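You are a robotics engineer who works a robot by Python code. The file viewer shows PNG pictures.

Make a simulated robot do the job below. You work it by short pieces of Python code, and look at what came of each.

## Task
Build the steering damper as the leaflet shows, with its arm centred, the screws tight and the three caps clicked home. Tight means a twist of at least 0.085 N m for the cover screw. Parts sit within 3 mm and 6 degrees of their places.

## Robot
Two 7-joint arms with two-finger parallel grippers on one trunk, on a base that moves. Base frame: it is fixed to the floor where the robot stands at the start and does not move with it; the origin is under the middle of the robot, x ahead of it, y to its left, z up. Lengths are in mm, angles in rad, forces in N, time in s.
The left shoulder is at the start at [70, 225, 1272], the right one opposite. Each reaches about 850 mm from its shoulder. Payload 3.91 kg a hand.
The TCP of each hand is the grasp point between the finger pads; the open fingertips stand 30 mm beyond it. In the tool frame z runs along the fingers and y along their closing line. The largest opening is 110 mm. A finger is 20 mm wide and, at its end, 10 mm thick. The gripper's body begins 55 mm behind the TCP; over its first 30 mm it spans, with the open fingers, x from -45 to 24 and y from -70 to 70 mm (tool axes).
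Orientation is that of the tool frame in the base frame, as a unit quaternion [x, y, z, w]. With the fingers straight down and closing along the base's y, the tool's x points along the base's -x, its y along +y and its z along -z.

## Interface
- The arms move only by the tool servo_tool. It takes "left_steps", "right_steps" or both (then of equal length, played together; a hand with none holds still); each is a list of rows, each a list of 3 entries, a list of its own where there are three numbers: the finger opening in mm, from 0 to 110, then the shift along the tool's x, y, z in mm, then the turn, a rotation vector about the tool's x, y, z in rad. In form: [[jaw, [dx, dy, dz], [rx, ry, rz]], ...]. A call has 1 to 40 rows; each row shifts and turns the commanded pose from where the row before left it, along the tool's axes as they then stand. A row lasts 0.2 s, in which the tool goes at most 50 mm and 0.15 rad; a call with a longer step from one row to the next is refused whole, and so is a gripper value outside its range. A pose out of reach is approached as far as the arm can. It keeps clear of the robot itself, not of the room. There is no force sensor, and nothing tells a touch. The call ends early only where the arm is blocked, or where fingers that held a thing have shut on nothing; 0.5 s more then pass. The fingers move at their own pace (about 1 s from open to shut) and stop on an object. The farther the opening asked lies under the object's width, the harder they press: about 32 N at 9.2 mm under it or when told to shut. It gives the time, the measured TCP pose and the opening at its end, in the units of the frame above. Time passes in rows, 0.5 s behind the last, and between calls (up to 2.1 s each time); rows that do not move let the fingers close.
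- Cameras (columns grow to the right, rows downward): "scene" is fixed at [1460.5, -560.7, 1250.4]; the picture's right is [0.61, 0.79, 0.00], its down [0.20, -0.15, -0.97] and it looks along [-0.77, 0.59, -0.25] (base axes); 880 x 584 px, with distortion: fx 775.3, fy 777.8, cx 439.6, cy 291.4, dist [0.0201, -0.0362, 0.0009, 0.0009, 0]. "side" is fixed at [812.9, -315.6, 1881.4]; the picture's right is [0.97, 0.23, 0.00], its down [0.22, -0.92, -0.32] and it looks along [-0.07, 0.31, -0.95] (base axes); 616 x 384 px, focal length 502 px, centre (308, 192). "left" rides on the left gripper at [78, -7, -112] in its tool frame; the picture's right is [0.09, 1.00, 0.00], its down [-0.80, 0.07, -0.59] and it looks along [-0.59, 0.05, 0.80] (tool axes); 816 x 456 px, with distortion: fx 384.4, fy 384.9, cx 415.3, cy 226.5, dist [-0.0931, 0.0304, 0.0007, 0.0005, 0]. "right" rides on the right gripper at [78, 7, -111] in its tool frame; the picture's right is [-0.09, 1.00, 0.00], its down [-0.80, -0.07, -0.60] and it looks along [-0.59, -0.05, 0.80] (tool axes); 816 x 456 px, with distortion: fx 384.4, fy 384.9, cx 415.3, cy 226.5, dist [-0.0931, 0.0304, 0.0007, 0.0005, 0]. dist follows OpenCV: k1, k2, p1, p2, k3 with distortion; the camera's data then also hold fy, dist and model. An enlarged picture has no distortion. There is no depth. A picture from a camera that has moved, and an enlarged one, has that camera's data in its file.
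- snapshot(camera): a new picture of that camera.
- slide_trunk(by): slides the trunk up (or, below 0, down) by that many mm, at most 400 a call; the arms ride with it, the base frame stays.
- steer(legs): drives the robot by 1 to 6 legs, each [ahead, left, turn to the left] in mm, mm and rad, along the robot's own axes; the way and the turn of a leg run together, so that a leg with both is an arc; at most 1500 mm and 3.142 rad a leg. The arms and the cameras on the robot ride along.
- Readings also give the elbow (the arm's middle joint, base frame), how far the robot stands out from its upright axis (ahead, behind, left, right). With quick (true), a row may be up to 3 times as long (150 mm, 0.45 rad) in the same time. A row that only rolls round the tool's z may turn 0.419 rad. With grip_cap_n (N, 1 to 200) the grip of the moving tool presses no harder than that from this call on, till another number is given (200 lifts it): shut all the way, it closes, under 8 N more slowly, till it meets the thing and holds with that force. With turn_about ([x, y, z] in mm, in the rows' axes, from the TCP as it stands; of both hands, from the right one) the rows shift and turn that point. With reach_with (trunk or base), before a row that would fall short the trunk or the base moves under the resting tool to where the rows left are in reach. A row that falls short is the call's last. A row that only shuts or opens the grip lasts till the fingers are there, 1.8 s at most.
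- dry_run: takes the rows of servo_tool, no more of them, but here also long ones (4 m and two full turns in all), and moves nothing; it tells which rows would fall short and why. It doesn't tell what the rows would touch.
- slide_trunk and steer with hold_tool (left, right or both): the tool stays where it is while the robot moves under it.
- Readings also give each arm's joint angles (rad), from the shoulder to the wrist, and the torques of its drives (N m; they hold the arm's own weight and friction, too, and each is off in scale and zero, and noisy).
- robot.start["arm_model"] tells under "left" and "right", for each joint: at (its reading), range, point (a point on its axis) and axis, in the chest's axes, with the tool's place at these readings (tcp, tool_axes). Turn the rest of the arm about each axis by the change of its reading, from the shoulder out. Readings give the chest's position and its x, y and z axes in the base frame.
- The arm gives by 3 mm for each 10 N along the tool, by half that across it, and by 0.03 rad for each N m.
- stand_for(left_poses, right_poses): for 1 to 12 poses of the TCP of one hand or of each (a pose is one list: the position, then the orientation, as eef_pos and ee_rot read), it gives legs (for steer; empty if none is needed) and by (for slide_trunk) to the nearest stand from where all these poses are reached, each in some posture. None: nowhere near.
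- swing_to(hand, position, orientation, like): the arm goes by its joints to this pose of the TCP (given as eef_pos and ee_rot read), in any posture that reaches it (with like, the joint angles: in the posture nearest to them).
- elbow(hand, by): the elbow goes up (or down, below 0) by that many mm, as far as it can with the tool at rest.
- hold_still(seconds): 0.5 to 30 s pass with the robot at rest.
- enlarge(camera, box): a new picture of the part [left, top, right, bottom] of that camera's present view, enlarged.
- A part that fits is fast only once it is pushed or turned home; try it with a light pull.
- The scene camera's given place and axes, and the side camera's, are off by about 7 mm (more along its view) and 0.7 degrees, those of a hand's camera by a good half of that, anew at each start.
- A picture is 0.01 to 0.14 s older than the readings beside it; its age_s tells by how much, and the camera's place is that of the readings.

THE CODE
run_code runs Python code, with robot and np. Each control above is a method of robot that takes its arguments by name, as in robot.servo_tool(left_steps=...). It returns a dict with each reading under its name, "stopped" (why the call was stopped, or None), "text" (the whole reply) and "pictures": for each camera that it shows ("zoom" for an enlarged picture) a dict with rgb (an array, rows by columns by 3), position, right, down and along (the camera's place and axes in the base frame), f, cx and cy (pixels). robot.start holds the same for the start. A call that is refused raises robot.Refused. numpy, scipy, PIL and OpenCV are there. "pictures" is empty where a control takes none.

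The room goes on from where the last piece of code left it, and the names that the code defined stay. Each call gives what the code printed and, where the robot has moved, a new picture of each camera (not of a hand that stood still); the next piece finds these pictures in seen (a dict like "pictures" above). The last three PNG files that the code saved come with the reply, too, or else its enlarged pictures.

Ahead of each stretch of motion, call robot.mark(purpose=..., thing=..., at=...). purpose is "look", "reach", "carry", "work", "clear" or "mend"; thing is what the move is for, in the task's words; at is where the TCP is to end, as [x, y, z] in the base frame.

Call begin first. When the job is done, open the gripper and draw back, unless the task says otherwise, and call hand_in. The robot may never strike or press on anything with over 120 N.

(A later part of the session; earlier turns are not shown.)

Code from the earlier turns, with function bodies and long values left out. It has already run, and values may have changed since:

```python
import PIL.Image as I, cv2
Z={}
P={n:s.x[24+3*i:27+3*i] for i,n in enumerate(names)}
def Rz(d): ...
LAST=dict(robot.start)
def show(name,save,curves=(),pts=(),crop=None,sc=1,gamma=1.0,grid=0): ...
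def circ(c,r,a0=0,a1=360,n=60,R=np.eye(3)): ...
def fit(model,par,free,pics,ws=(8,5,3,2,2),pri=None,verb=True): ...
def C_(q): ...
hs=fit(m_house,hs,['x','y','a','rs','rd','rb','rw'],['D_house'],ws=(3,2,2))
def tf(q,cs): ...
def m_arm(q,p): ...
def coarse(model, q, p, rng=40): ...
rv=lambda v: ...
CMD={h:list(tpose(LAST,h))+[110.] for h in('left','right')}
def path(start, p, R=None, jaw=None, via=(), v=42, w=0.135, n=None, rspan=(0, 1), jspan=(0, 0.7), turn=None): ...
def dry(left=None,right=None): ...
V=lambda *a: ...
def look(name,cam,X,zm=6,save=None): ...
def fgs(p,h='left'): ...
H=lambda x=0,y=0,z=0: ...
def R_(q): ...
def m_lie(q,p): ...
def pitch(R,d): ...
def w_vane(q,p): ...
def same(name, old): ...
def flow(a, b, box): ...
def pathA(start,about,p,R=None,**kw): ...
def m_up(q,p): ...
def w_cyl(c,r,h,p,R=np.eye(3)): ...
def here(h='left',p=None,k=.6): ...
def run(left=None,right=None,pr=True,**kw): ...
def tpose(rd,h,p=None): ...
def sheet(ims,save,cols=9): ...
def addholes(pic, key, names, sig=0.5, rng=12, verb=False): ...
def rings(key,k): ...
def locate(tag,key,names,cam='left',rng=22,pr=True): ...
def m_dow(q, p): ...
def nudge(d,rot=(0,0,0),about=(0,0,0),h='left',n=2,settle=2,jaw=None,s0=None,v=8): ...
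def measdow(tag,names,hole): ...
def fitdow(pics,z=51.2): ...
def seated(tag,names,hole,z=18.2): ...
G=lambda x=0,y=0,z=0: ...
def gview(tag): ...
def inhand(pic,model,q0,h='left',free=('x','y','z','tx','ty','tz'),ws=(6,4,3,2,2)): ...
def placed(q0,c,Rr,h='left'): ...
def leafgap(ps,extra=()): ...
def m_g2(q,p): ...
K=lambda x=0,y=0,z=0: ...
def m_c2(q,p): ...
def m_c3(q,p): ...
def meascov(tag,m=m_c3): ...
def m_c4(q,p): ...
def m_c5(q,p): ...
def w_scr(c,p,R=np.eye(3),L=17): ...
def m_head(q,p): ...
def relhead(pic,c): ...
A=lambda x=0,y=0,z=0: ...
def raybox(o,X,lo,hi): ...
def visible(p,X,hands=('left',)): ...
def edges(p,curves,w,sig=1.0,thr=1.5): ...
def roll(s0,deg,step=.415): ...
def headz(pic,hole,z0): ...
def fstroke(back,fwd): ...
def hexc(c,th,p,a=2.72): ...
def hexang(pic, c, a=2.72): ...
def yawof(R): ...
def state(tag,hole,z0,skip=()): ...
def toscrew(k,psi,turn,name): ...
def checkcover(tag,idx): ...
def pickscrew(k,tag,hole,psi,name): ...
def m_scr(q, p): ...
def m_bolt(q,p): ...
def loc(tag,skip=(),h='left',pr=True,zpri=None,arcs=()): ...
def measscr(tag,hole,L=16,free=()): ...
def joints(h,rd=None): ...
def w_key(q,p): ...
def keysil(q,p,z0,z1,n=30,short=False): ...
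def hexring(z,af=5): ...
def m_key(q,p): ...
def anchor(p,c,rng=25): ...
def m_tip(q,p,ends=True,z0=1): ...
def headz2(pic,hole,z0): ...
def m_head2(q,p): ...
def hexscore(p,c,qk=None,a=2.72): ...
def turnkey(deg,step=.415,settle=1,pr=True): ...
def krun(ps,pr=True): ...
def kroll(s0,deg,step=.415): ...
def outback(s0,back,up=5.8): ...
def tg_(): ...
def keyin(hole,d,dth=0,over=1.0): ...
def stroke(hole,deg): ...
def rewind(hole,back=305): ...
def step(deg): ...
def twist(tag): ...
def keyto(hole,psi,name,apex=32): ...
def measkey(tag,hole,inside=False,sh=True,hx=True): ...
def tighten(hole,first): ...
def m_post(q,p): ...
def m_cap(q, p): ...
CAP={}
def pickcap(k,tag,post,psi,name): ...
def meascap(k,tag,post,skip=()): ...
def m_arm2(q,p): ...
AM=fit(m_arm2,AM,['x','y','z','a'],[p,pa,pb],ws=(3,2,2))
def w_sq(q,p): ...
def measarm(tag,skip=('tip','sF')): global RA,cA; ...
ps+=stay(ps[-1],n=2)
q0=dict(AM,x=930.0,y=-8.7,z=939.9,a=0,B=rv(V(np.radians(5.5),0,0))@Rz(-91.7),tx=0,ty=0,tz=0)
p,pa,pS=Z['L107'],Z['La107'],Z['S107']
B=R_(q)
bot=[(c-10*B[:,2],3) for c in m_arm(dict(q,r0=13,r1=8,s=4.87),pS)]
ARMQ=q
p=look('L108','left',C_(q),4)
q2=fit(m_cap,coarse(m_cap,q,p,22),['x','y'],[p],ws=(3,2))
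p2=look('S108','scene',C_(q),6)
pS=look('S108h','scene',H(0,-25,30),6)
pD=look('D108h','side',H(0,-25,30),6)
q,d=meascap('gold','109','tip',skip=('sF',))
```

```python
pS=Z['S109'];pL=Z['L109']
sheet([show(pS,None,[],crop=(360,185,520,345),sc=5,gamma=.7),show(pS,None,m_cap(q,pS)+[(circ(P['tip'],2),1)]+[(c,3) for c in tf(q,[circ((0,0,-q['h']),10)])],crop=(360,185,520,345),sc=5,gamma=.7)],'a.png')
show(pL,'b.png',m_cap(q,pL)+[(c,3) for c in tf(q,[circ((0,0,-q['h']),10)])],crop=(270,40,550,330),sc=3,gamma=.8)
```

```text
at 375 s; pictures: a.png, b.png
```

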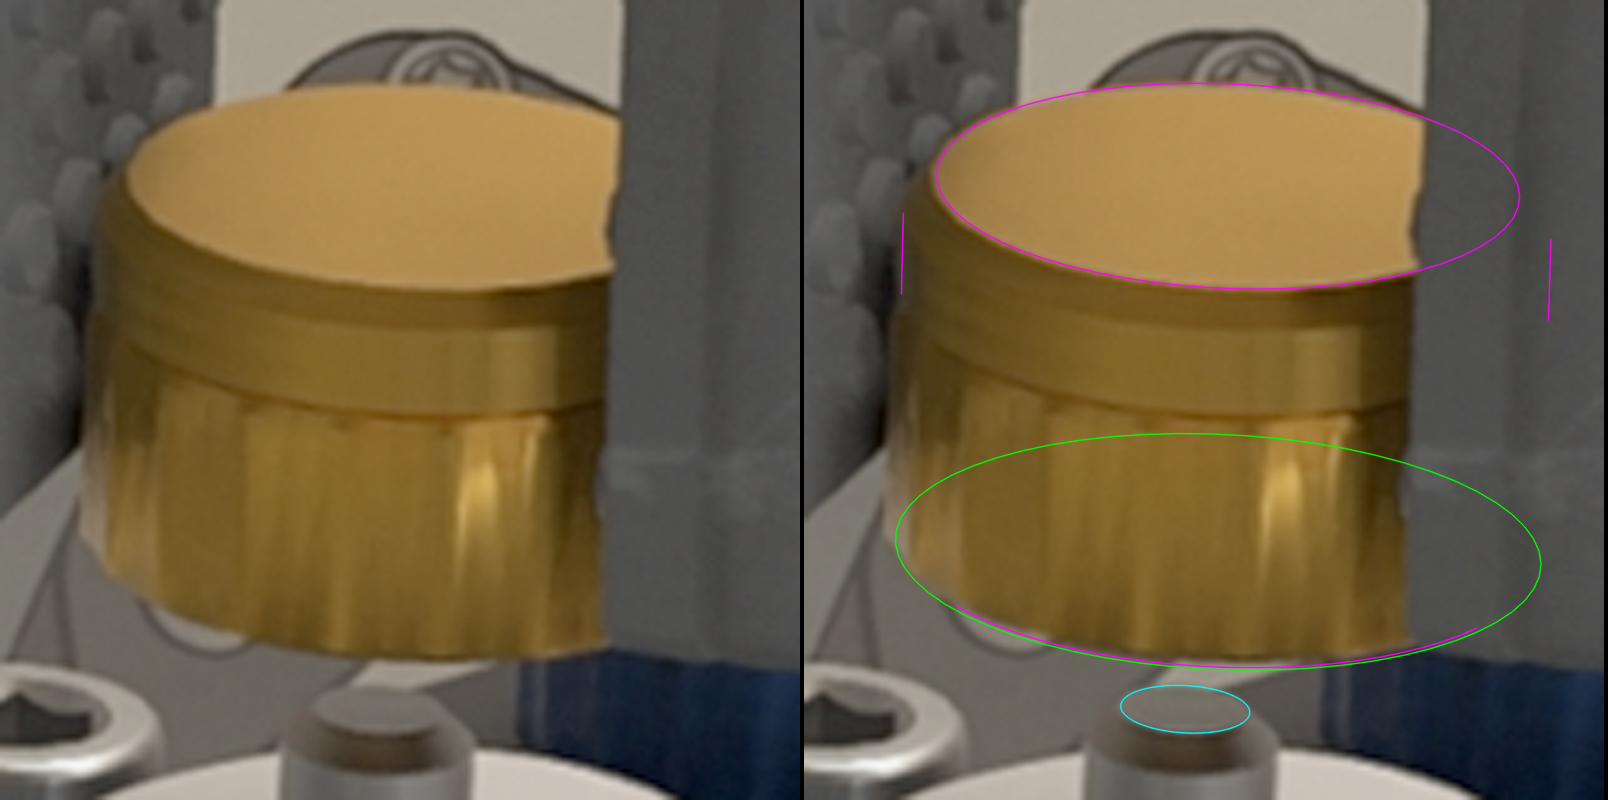

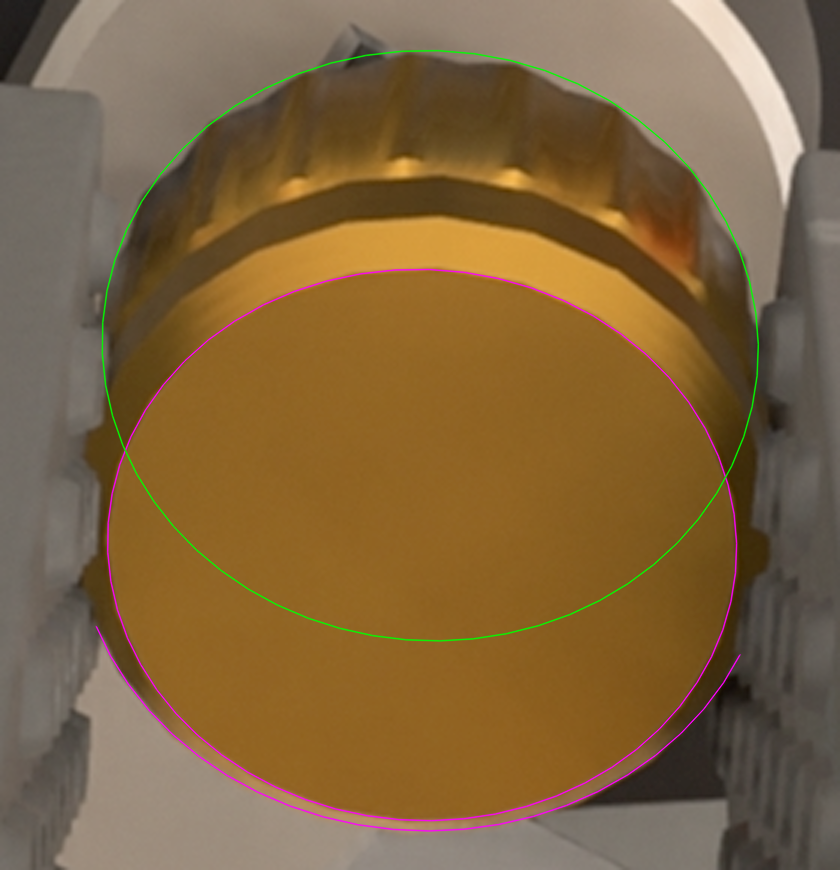

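```python
d=V(-.2,1.12,5.0);CMD['left'][0]=tpose(LAST,'left')[0].copy()
robot.mark(purpose='carry',thing='gold cap',at=[float(x) for x in CMD['left'][0]+V(-d[0],-d[1],-6-d[2])])
ps=nudge(V(-d[0],-d[1],1.5-d[2]),n=1,settle=1);ps+=nudge(V(0,0,-10),n=3,settle=0,s0=ps[-1]);r=run(ps);q,d=meascap('gold','110','tip',skip=('sF',))
def m_arm3(q,p): return m_arm2(q,p)[5:6]+[c[18:] for c in m_arm2(q,p)[6:8]]+m_arm2(q,p)[8:]
def seearm(tag):
    pS=look('S'+tag+'h','scene',H(0,-25,30),6);q0=dict(AM,x=930.0,y=-8.4,z=939.3,a=0,B=Rz(-91.7),tx=0,ty=0,tz=0)
    show(pS,'b.png',[(c,3) for c in m_arm3(q0,pS)]+m_arm3(ARMQ,pS),sc=1.6,gamma=.8);return pS,q0
seearm('110');
```

```text
t 376.5 rows 5   chest z 1271.6
  left [931.12 -10.54 972.46] err [ 0.72 -1.22  2.49] mrad [ 3.2 -2.4  0.5] w 18.6 
   q [1.831, -0.14, -1.946, 1.56, -1.157, 0.255, 0.569] tau [11.13, 2.22, 5.61, -2.01, 0.38, -0.09, 0.03]
loc [-0.19  0.89  0.19] {'tdL': 0.9, 'bRR': 0.9, 'bFL': 3.1, 'sR': 0.7, 'sL': 1.6}
top in tool [ 0.98 -0.05 20.16] bottom - post top [ 0.6  -0.16 -5.95] tilt [-5. -9.] tcp-cmd [ 0.53 -0.33  2.68]
at 377 s; pictures: scene, left, side, a.png, b.png
```

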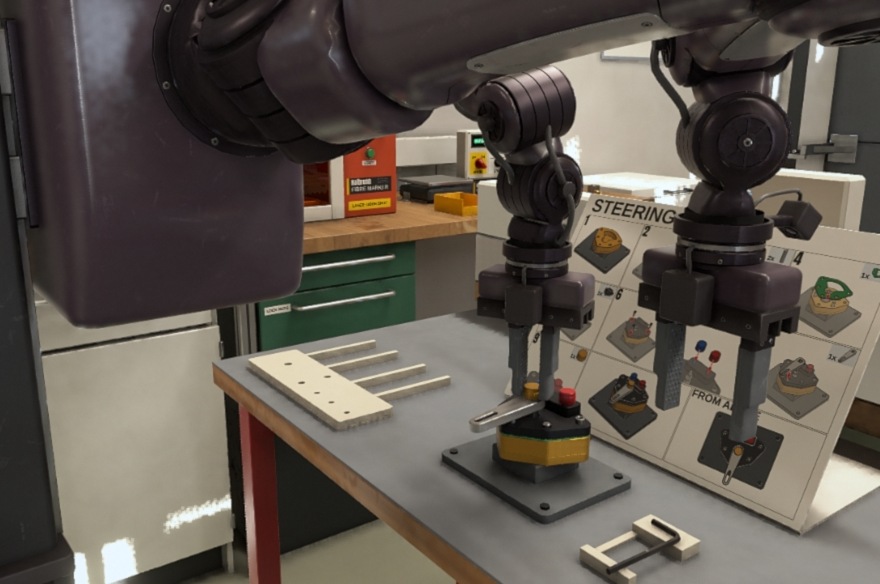

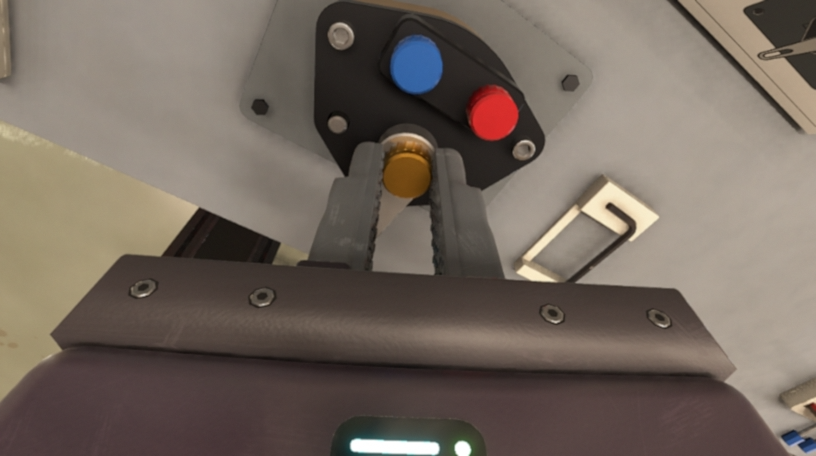

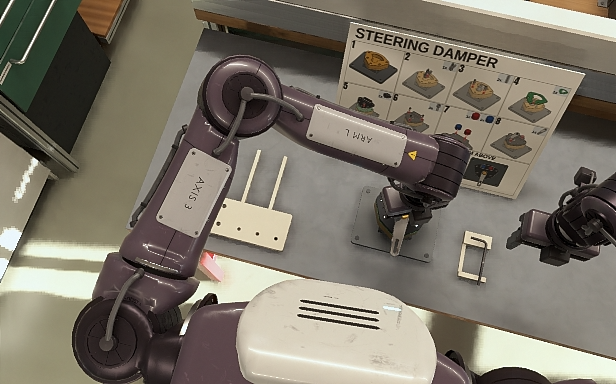

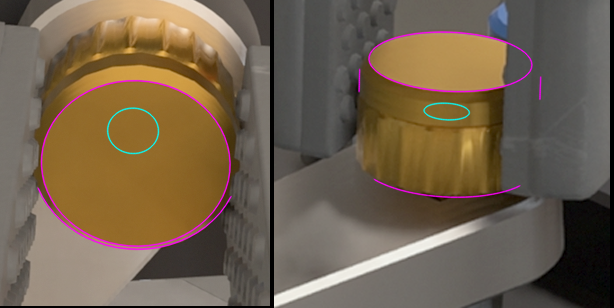

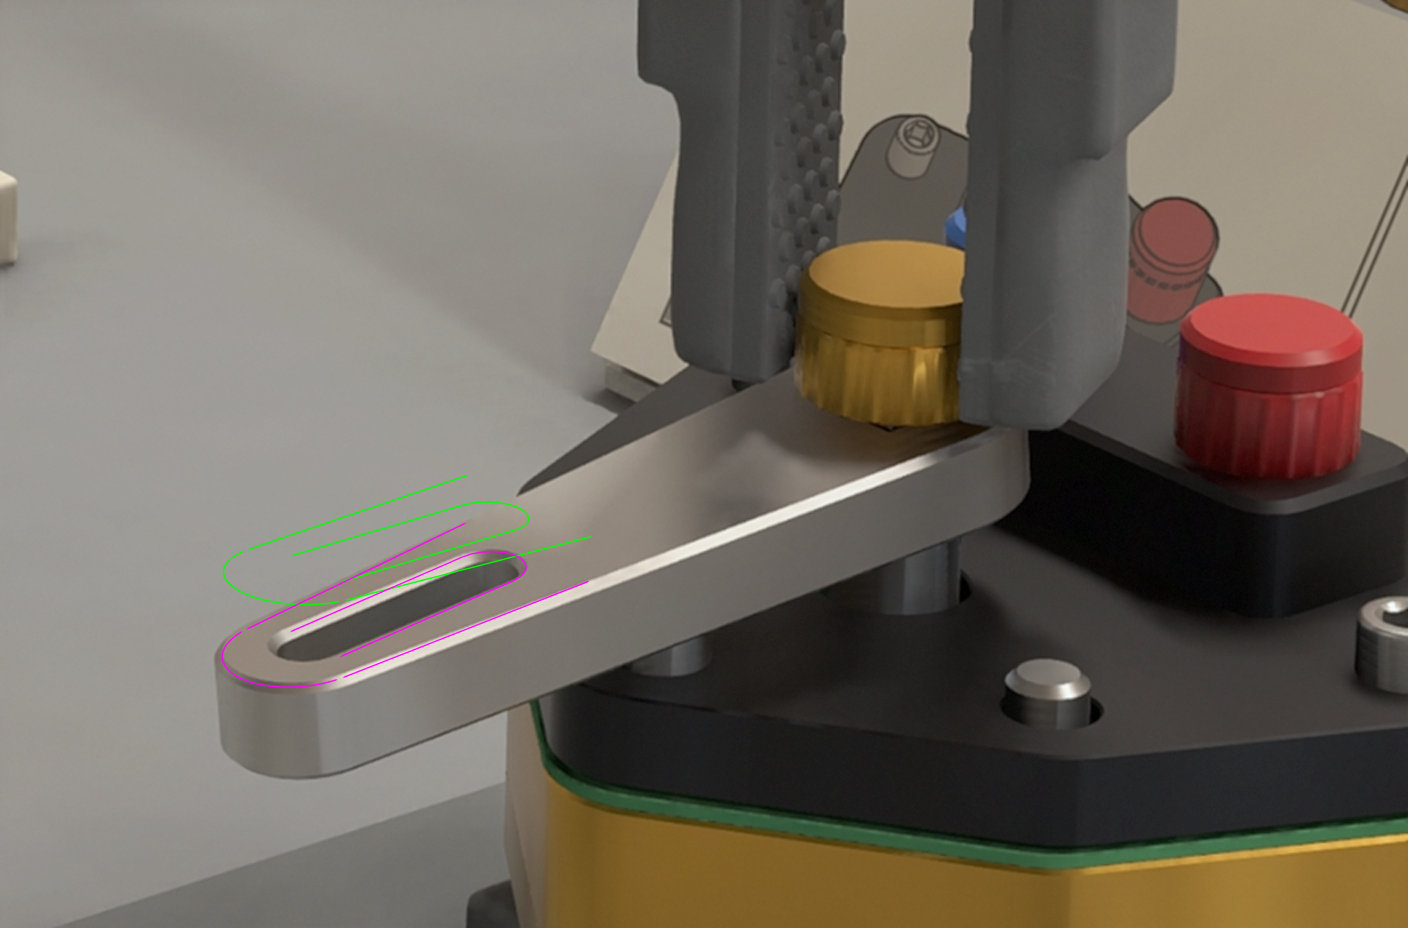

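```python
a=show('L109',None,[],crop=(300,30,520,150),sc=4,gamma=.8);b=show('L110',None,[],crop=(300,30,520,150),sc=4,gamma=.8)
pL=Z['L110'];c=show(pL,None,m_arm2(ARMQ,pL)[4:5]+[(c,3) for c in tf(q,[circ((0,0,-q['h']),10)])],crop=(300,30,520,150),sc=4,gamma=.8)
mix=a.copy()
for i in range(0,880,80): mix[:,i:i+40]=b[:,i:i+40]
sheet([a,b,c,mix],'a.png',2)
p0=Z['S108h'];p1=Z['S110h'];B=R_(ARMQ)
bot=[(c-10*B[:,2],3) for c in m_arm(dict(ARMQ,r0=13,r1=8,s=4.87),p1)[4:]]
sheet([show(p_,None,m_arm2(ARMQ,p_)[4:]+bot,crop=(470,180,680,380),sc=4,gamma=.7) for p_ in(p0,p1)]+[show(p_,None,m_arm2(ARMQ,p_)[4:]+bot,crop=(120,320,330,500),sc=4,gamma=.7) for p_ in(p0,p1)],'b.png',2)
pR=look('R110','right',H(0,-20,30),6);show(pR,'c.png',[],sc=2,gamma=.7);
```

```text
at 377 s; pictures: a.png, b.png, c.png
```

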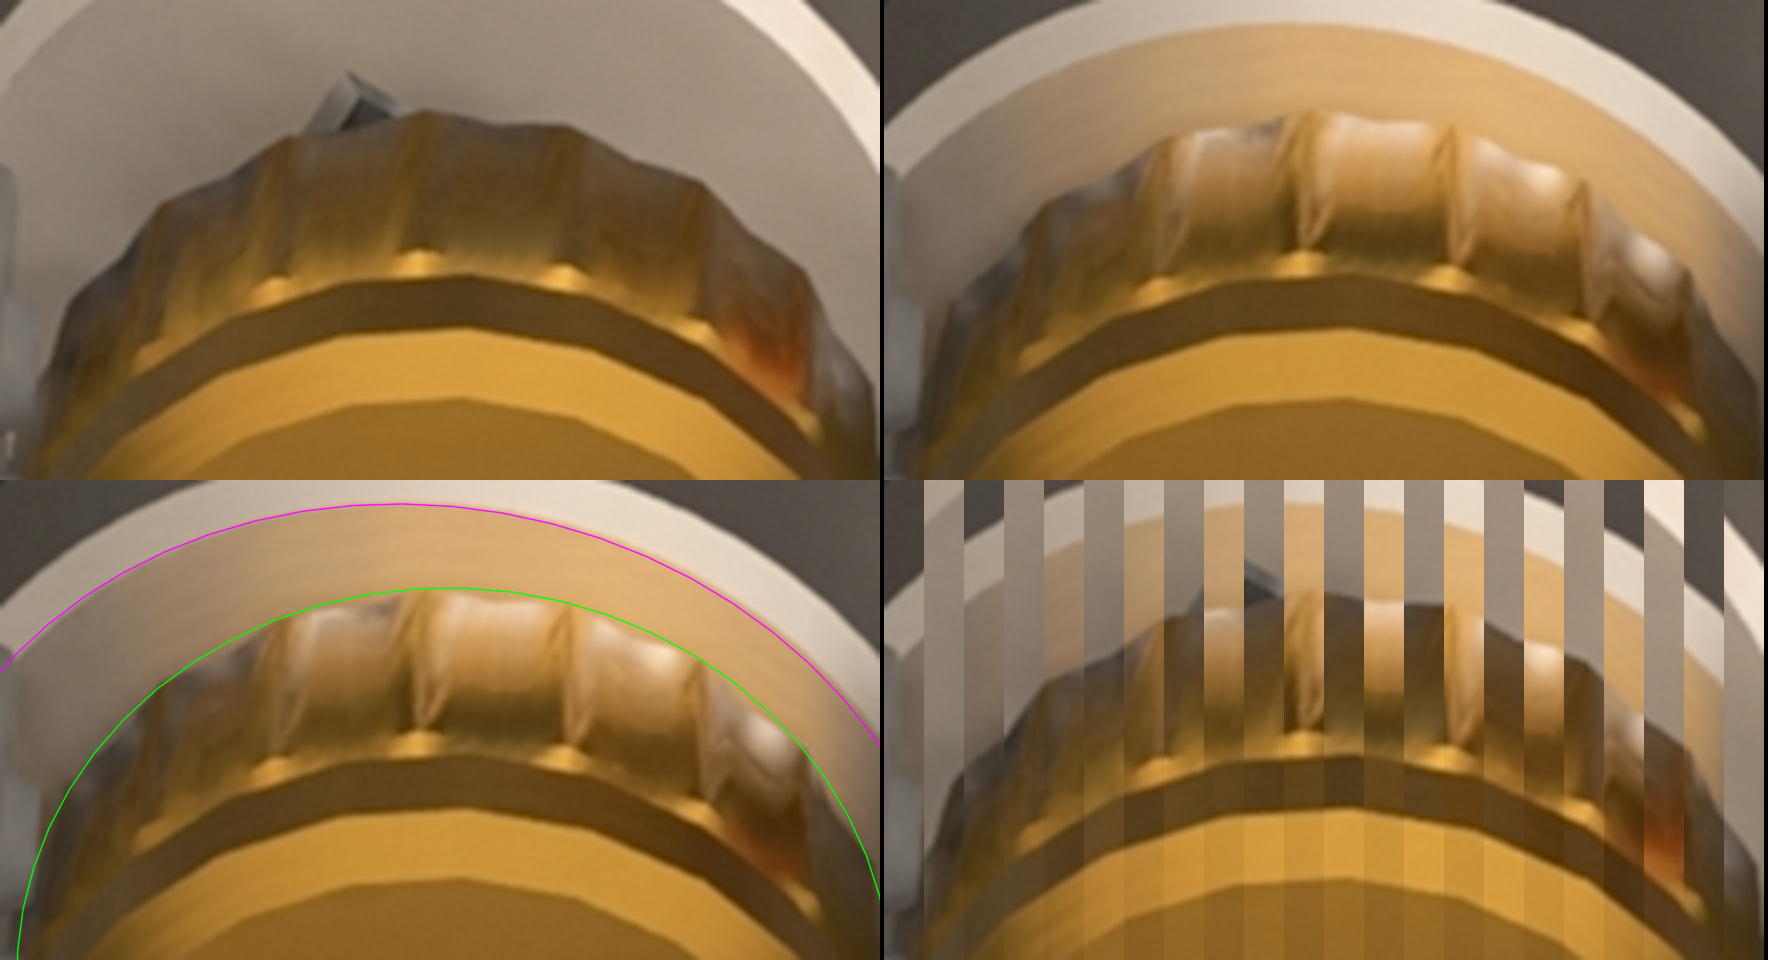

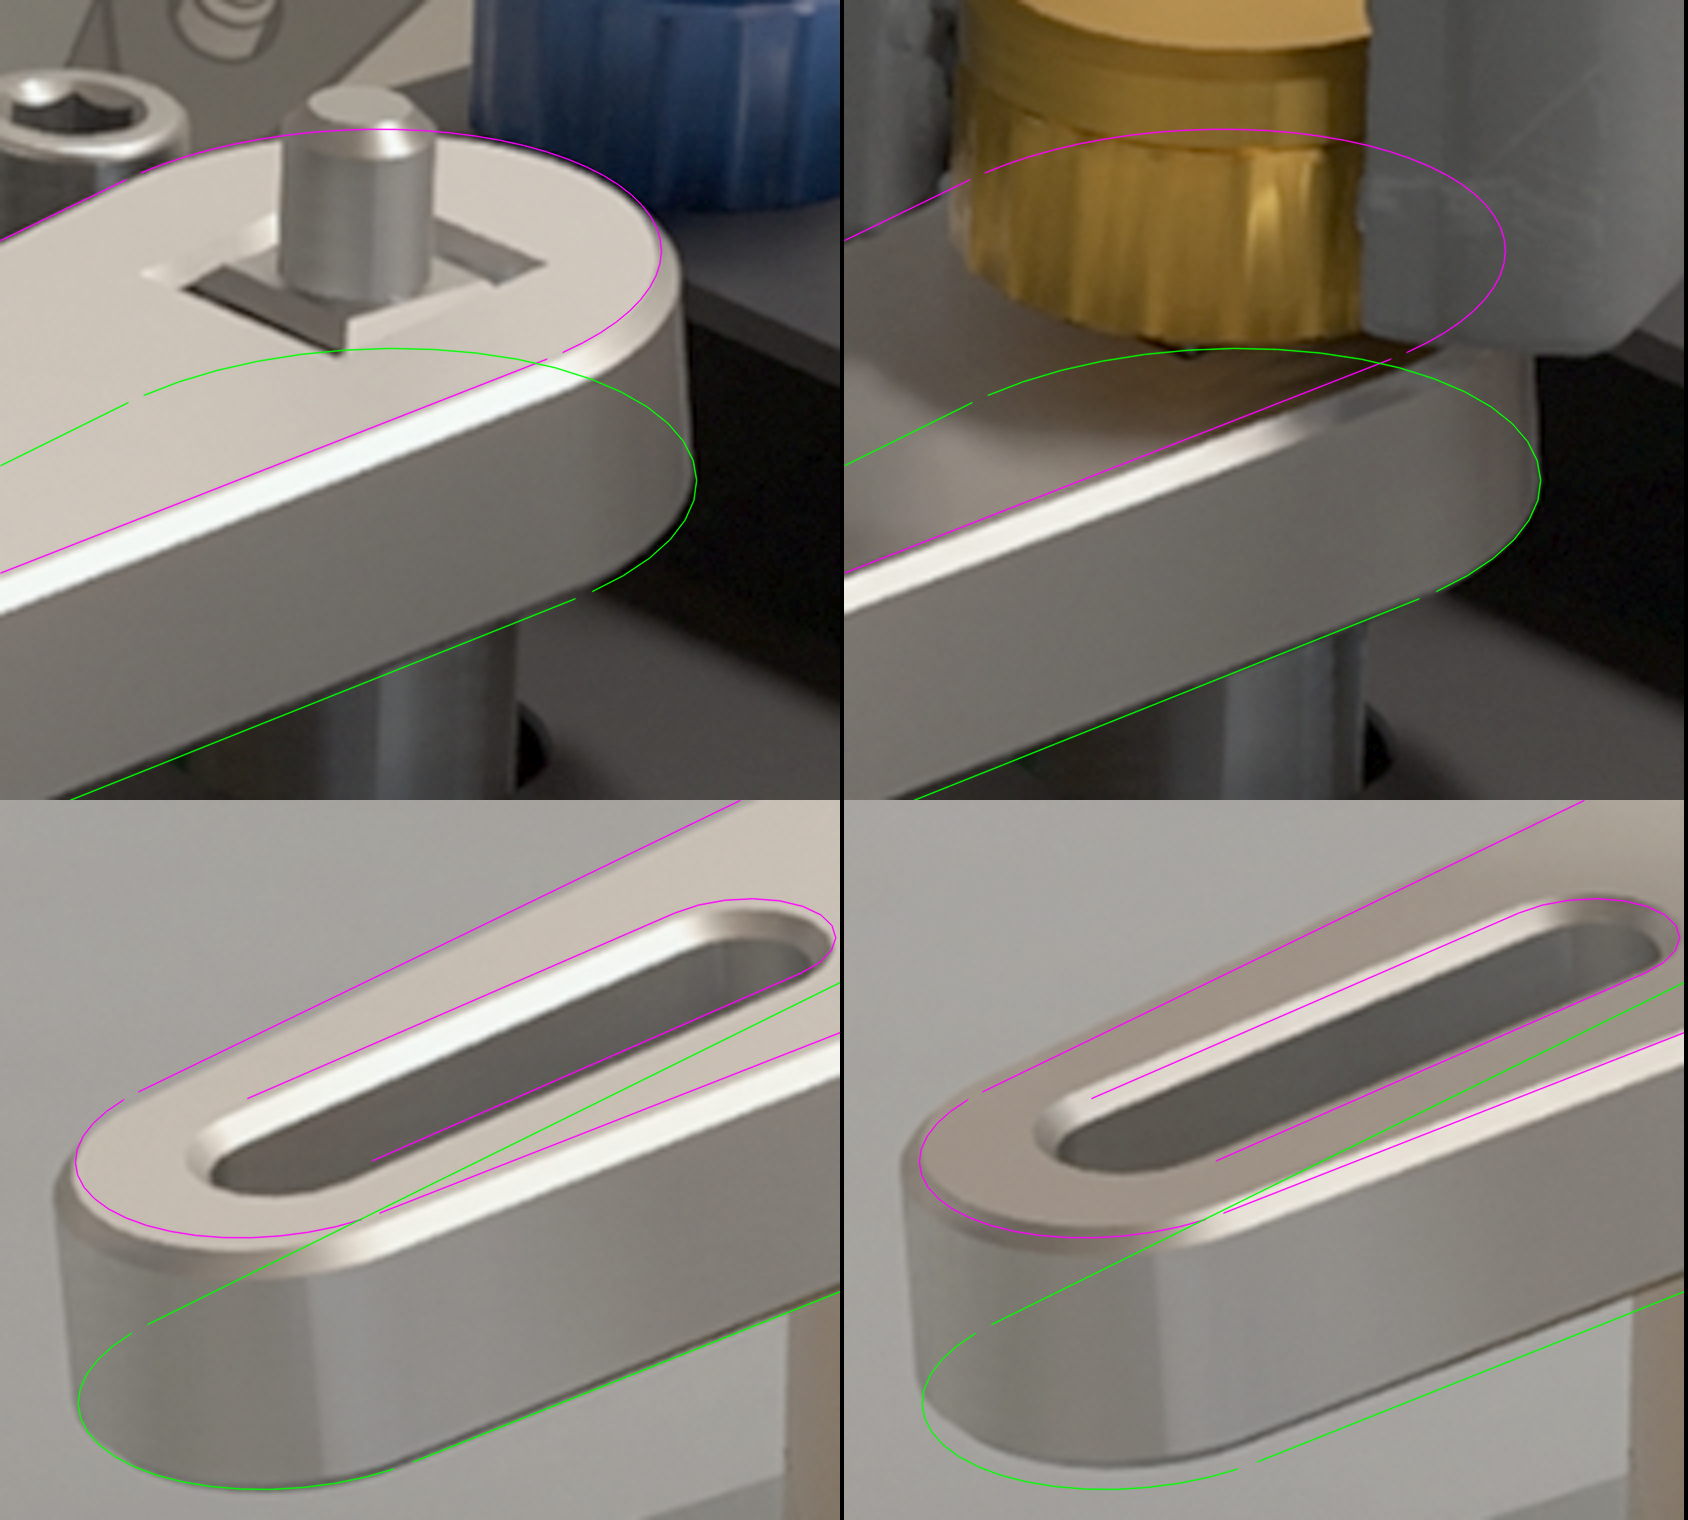

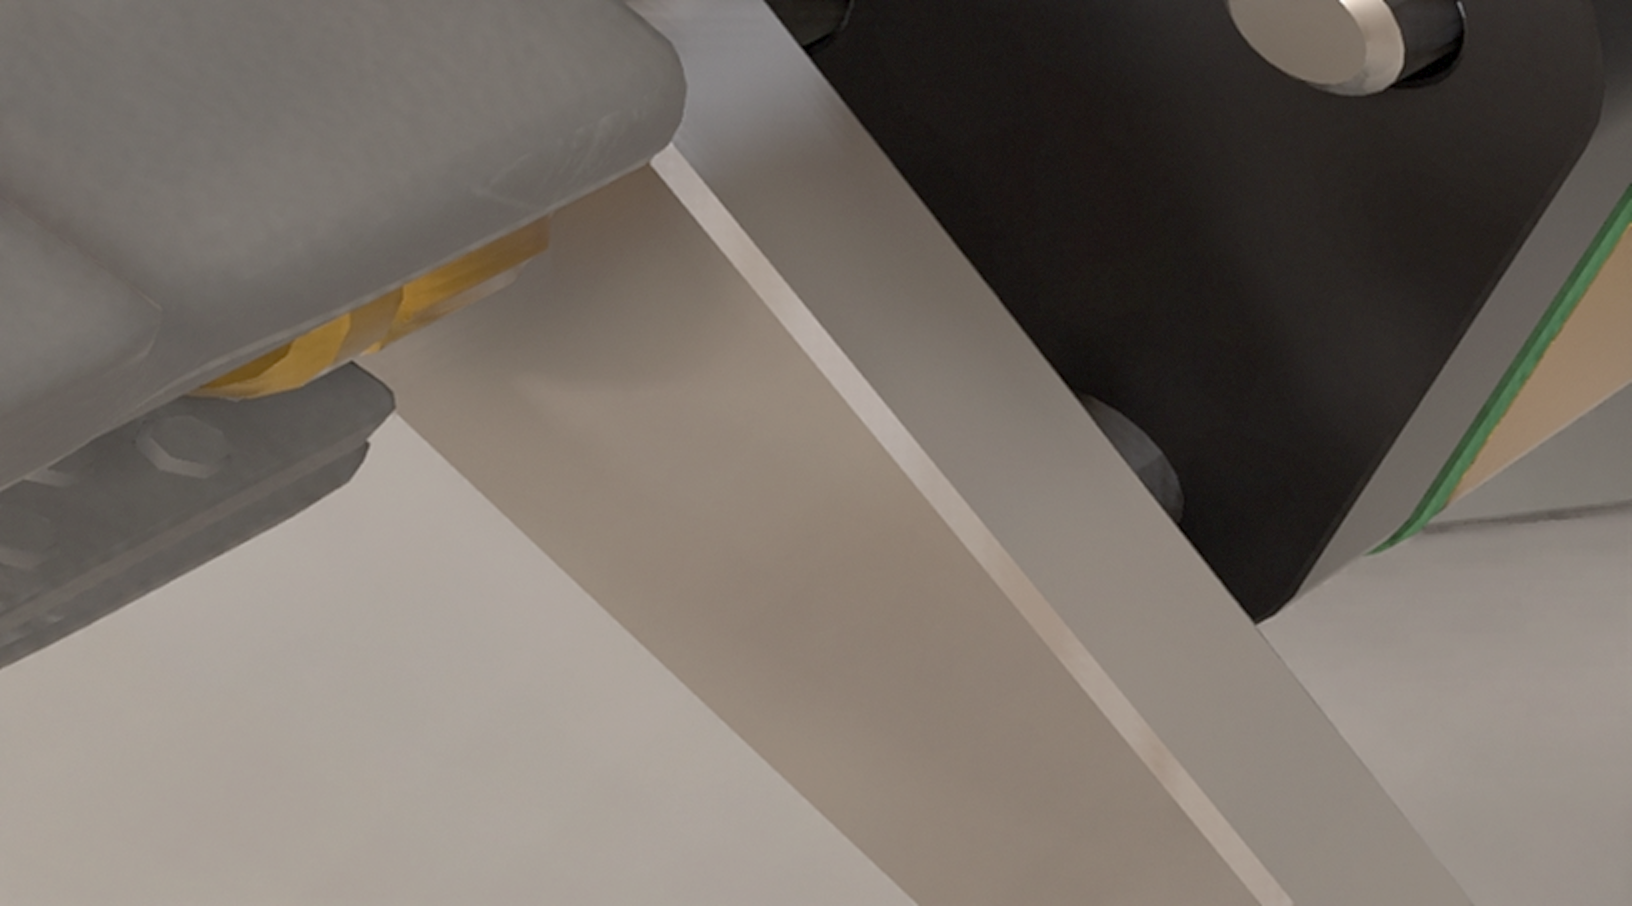

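```python
robot.mark(purpose='work',thing='gold cap',at=[float(x) for x in tpose(LAST,'left')[0]+V(0,0,-1)])
r=run(nudge(V(-.3,0,-5),n=2,settle=1));q,d=meascap('gold','111','tip',skip=('sF',));seearm('111');
```

```text
t 377.2 rows 3   chest z 1271.6
  left [930.97 -10.09 971.41] err [ 0.88 -0.78  6.44] mrad [ 4.7 -2.1  1.2] w 18.6 
   q [1.827, -0.141, -1.948, 1.557, -1.157, 0.253, 0.567] tau [8.6, 0.85, 4.04, -1.25, 0.78, -0.02, 0.07]
loc [-0.33  0.64  0.14] {'tdL': 0.7, 'bRR': 0.6, 'bFL': 3.4, 'sR': 0.6, 'sL': 1.5}
top in tool [ 0.97 -0.05 20.11] bottom - post top [ 0.27  0.04 -7.  ] tilt [-1. -9.] tcp-cmd [ 0.55 -0.14  6.57]
at 377 s; pictures: scene, side, a.png, b.png
```

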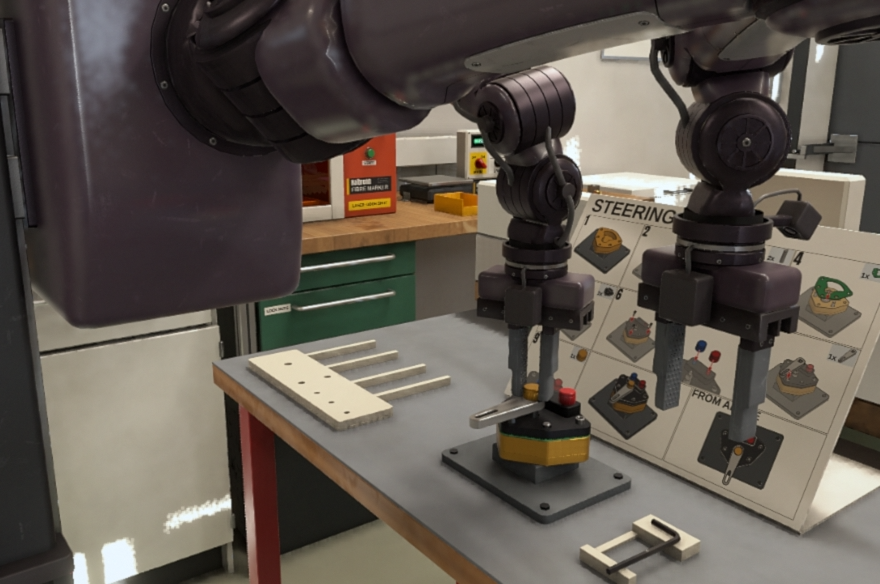

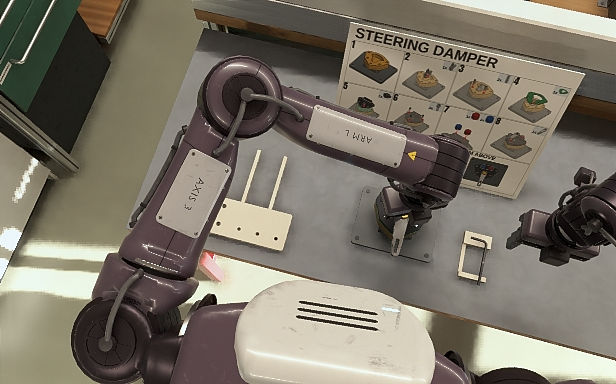

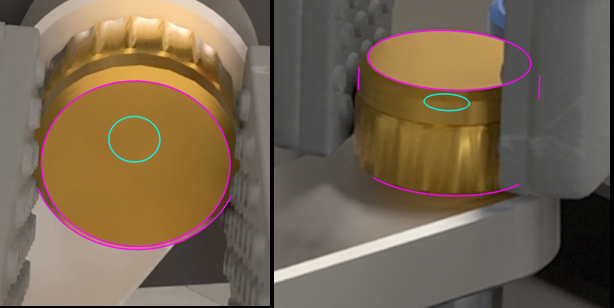

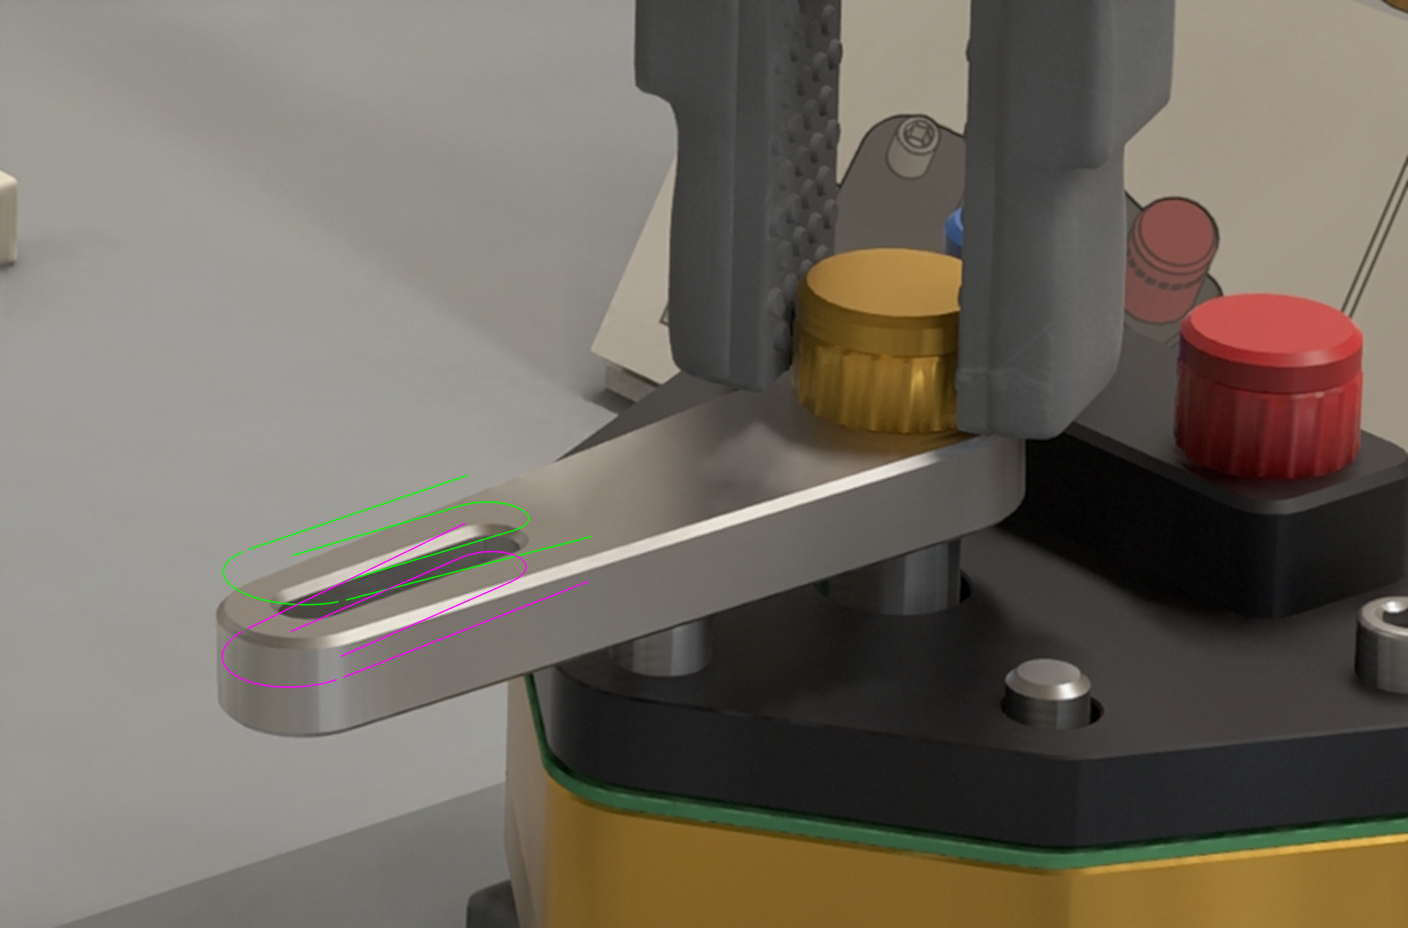

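```python
robot.mark(purpose='work',thing='gold cap',at=[float(x) for x in tpose(LAST,'left')[0]+V(0,0,1)])
r=run(nudge(V(0,0,8.0),n=2,settle=1));q,d=meascap('gold','112','tip',skip=('sF',));seearm('112');
```

```text
t 378.3 rows 3   chest z 1271.0
  left [931.37  -9.95 972.46] err [ 1.28 -0.63 -0.52] mrad [ 2.8 -3.8  1.3] w 18.6 
   q [1.831, -0.136, -1.943, 1.564, -1.159, 0.253, 0.569] tau [13.42, 3.14, 6.87, -2.35, -0.28, 0.28, 0.05]
loc [-0.47  0.56  0.27] {'tdL': 0.9, 'bRR': 0.5, 'bFL': 3.3, 'sR': 0.8, 'sL': 1.3}
top in tool [ 0.81 -0.03 20.4 ] bottom - post top [ 0.67 -0.13 -6.12] tilt [-3. -4.] tcp-cmd [ 0.8  -0.07 -0.24]
at 378 s; pictures: scene, side, a.png, b.png
```

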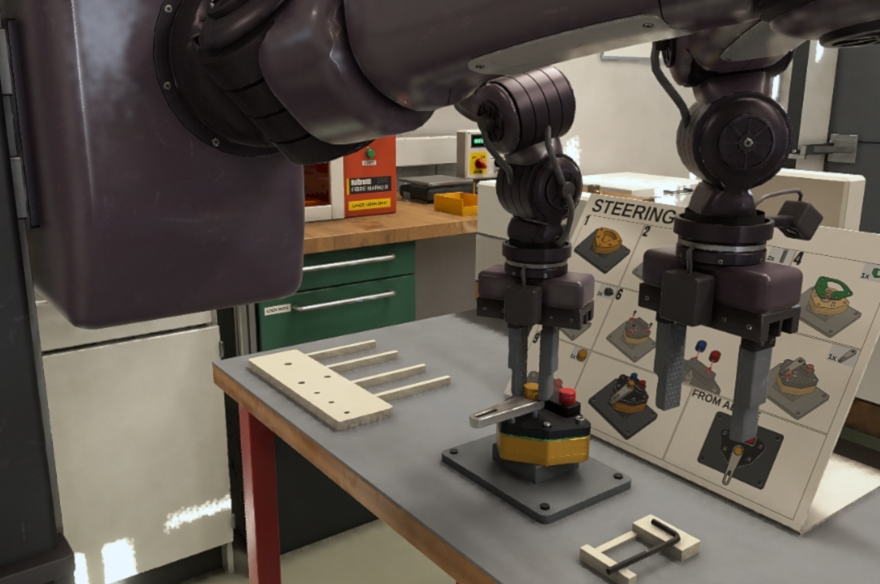

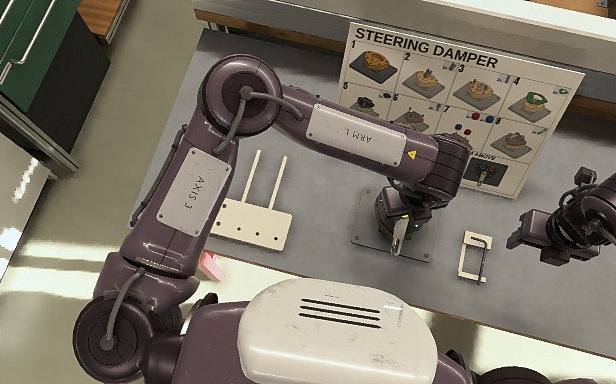

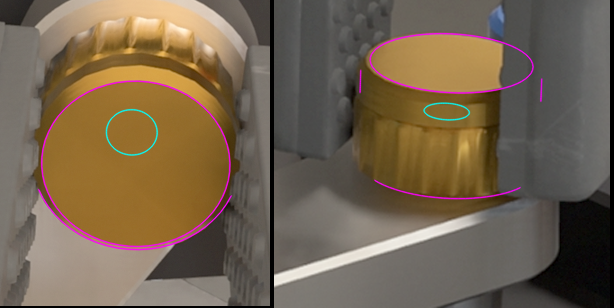

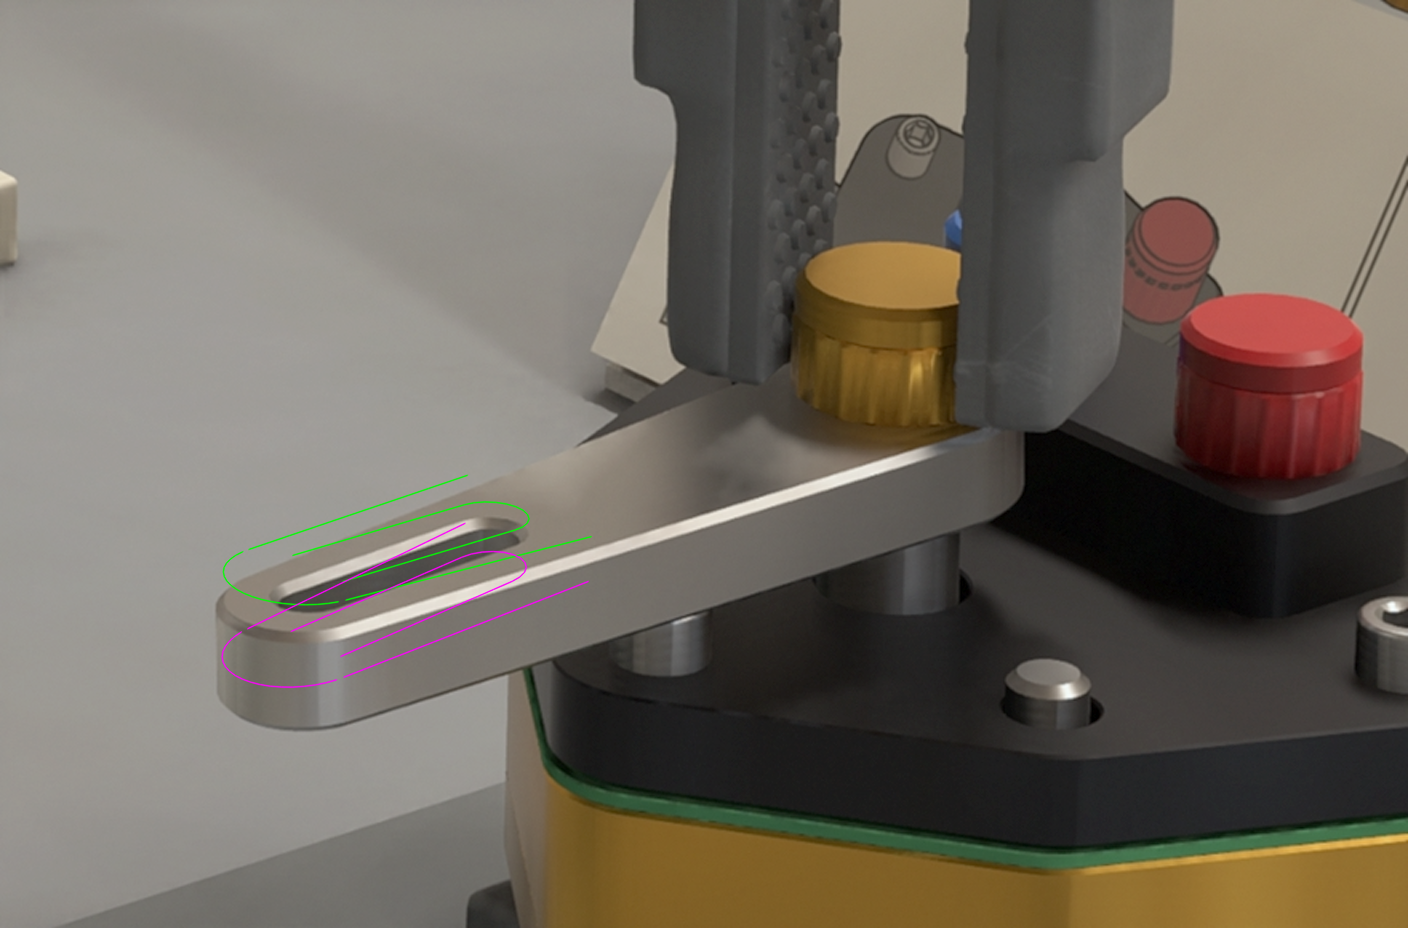

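```python
s0=[CMD['left'][0]+V(0,0,-1),CMD['left'][1],27];tg=V(740,-50,1050)
ps=path(s0,tg,None,60,via=[s0[0]+V(0,0,40),s0[0]+V(0,0,65),s0[0]+V(-60,-15,78)],v=32,jspan=(.4,.9))
print(np.array([p[0] for p in ps]).round(0));gap=leafgap(ps);print(gap);t=dry([tuple(s0)]+ps);assert gap>40 and 'every row' in t
robot.mark(purpose='clear',thing='gold cap',at=[float(x) for x in tg])
r=run([(s0[0],s0[1],0.0),tuple(s0)],pr=False);print(r['left_gripper_width']);assert r['left_gripper_width']>25
r=run(ps)
pS=look('S113h','scene',H(0,-15,15),5);pD=look('D113h','side',H(0,-15,20),5)
q0=dict(AM,x=930.0,y=-8.6,z=939.0,a=0,B=rv(V(np.radians(2.2),0,0))@Rz(-91.7),tx=0,ty=0,tz=0)
m4=lambda q,p:m_arm2(q,p)[5:6]+[c[8:] for c in m_arm2(q,p)[6:8]]+m_arm2(q,p)[8:]
q=fit(m4,q0,['x','y','z','tx','ty','tz'],[pS,pD],ws=(4,3,2,2));B=R_(q);print('arm hub',C_(q)-H(),'tilt',np.degrees(B[:2,2]),'yaw off centre',np.degrees(np.arctan2(B[1,0],B[0,0]))+90-hs['a'])
cs=[]
for k,post,dz in[('red','pR',-7.9),('blue','pB',-7.9),('gold','tip',-7)]:
    c=P[post]+V(0,0,dz+CAP[k]['h']);qq=fit(m_cap,dict(CAP[k],x=c[0],y=c[1],z=c[2]),['x','y','z'],[pS,pD],ws=(3,2,2),verb=False);print(k,C_(qq)-c);cs.append(qq)
sheet([show(pS,None,[],gamma=.8),show(pD,None,[],sc=1.5)],'a.png')
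sheet([show(pS,None,m4(q,pS)+sum([m_cap(c,pS) for c in cs],[]),gamma=.8),show(pD,None,m4(q,pD)+sum([m_cap(c,pD) for c in cs],[]),sc=1.5)],'b.png')
z=robot.enlarge(camera='side',box=[320,15,590,205])['pictures']['zoom'];I.fromarray(z['rgb']).resize((z['rgb'].shape[1]*2,z['rgb'].shape[0]*2),I.BICUBIC).save('c.png')
```

```text
[[ 930.   -9.  979.]
 [ 930.   -9. 1001.]
 [ 920.  -12. 1030.]
 [ 892.  -19. 1042.]
 [ 861.  -25. 1046.]
 [ 830.  -32. 1048.]
 [ 799.  -38. 1049.]
 [ 768.  -44. 1050.]
 [ 747.  -49. 1050.]
 [ 740.  -50. 1050.]]
140
dry 11 every row is in reach
26.7
t 381.6 rows 10   chest z 1270.8
  left [ 740.31  -51.13 1049.97] err [ 0.31 -1.13 -0.03] mrad [-2.3 -1.   1. ] w 59.6 
   q [2.072, 0.536, -1.913, 2.227, -1.248, 0.291, 0.527] tau [10.48, 0.43, 5.76, -2.51, -0.2, 0.06, 0.05]
{'x': 930.37, 'y': -9.04, 'z': 939.31, 'tx': -0.07, 'ty': -0.29, 'tz': 0.68} med 0.23 n 191 / 192
arm hub [ 0.15 -0.62 31.09] tilt [-0.26 -2.13] yaw off centre 0.5250657738778177
red [0.   0.04 0.1 ]
blue [0.04 0.12 0.02]
gold [ 0.35 -0.17  0.05]
at 382 s; pictures: scene, left, side, a.png, b.png, c.png
```

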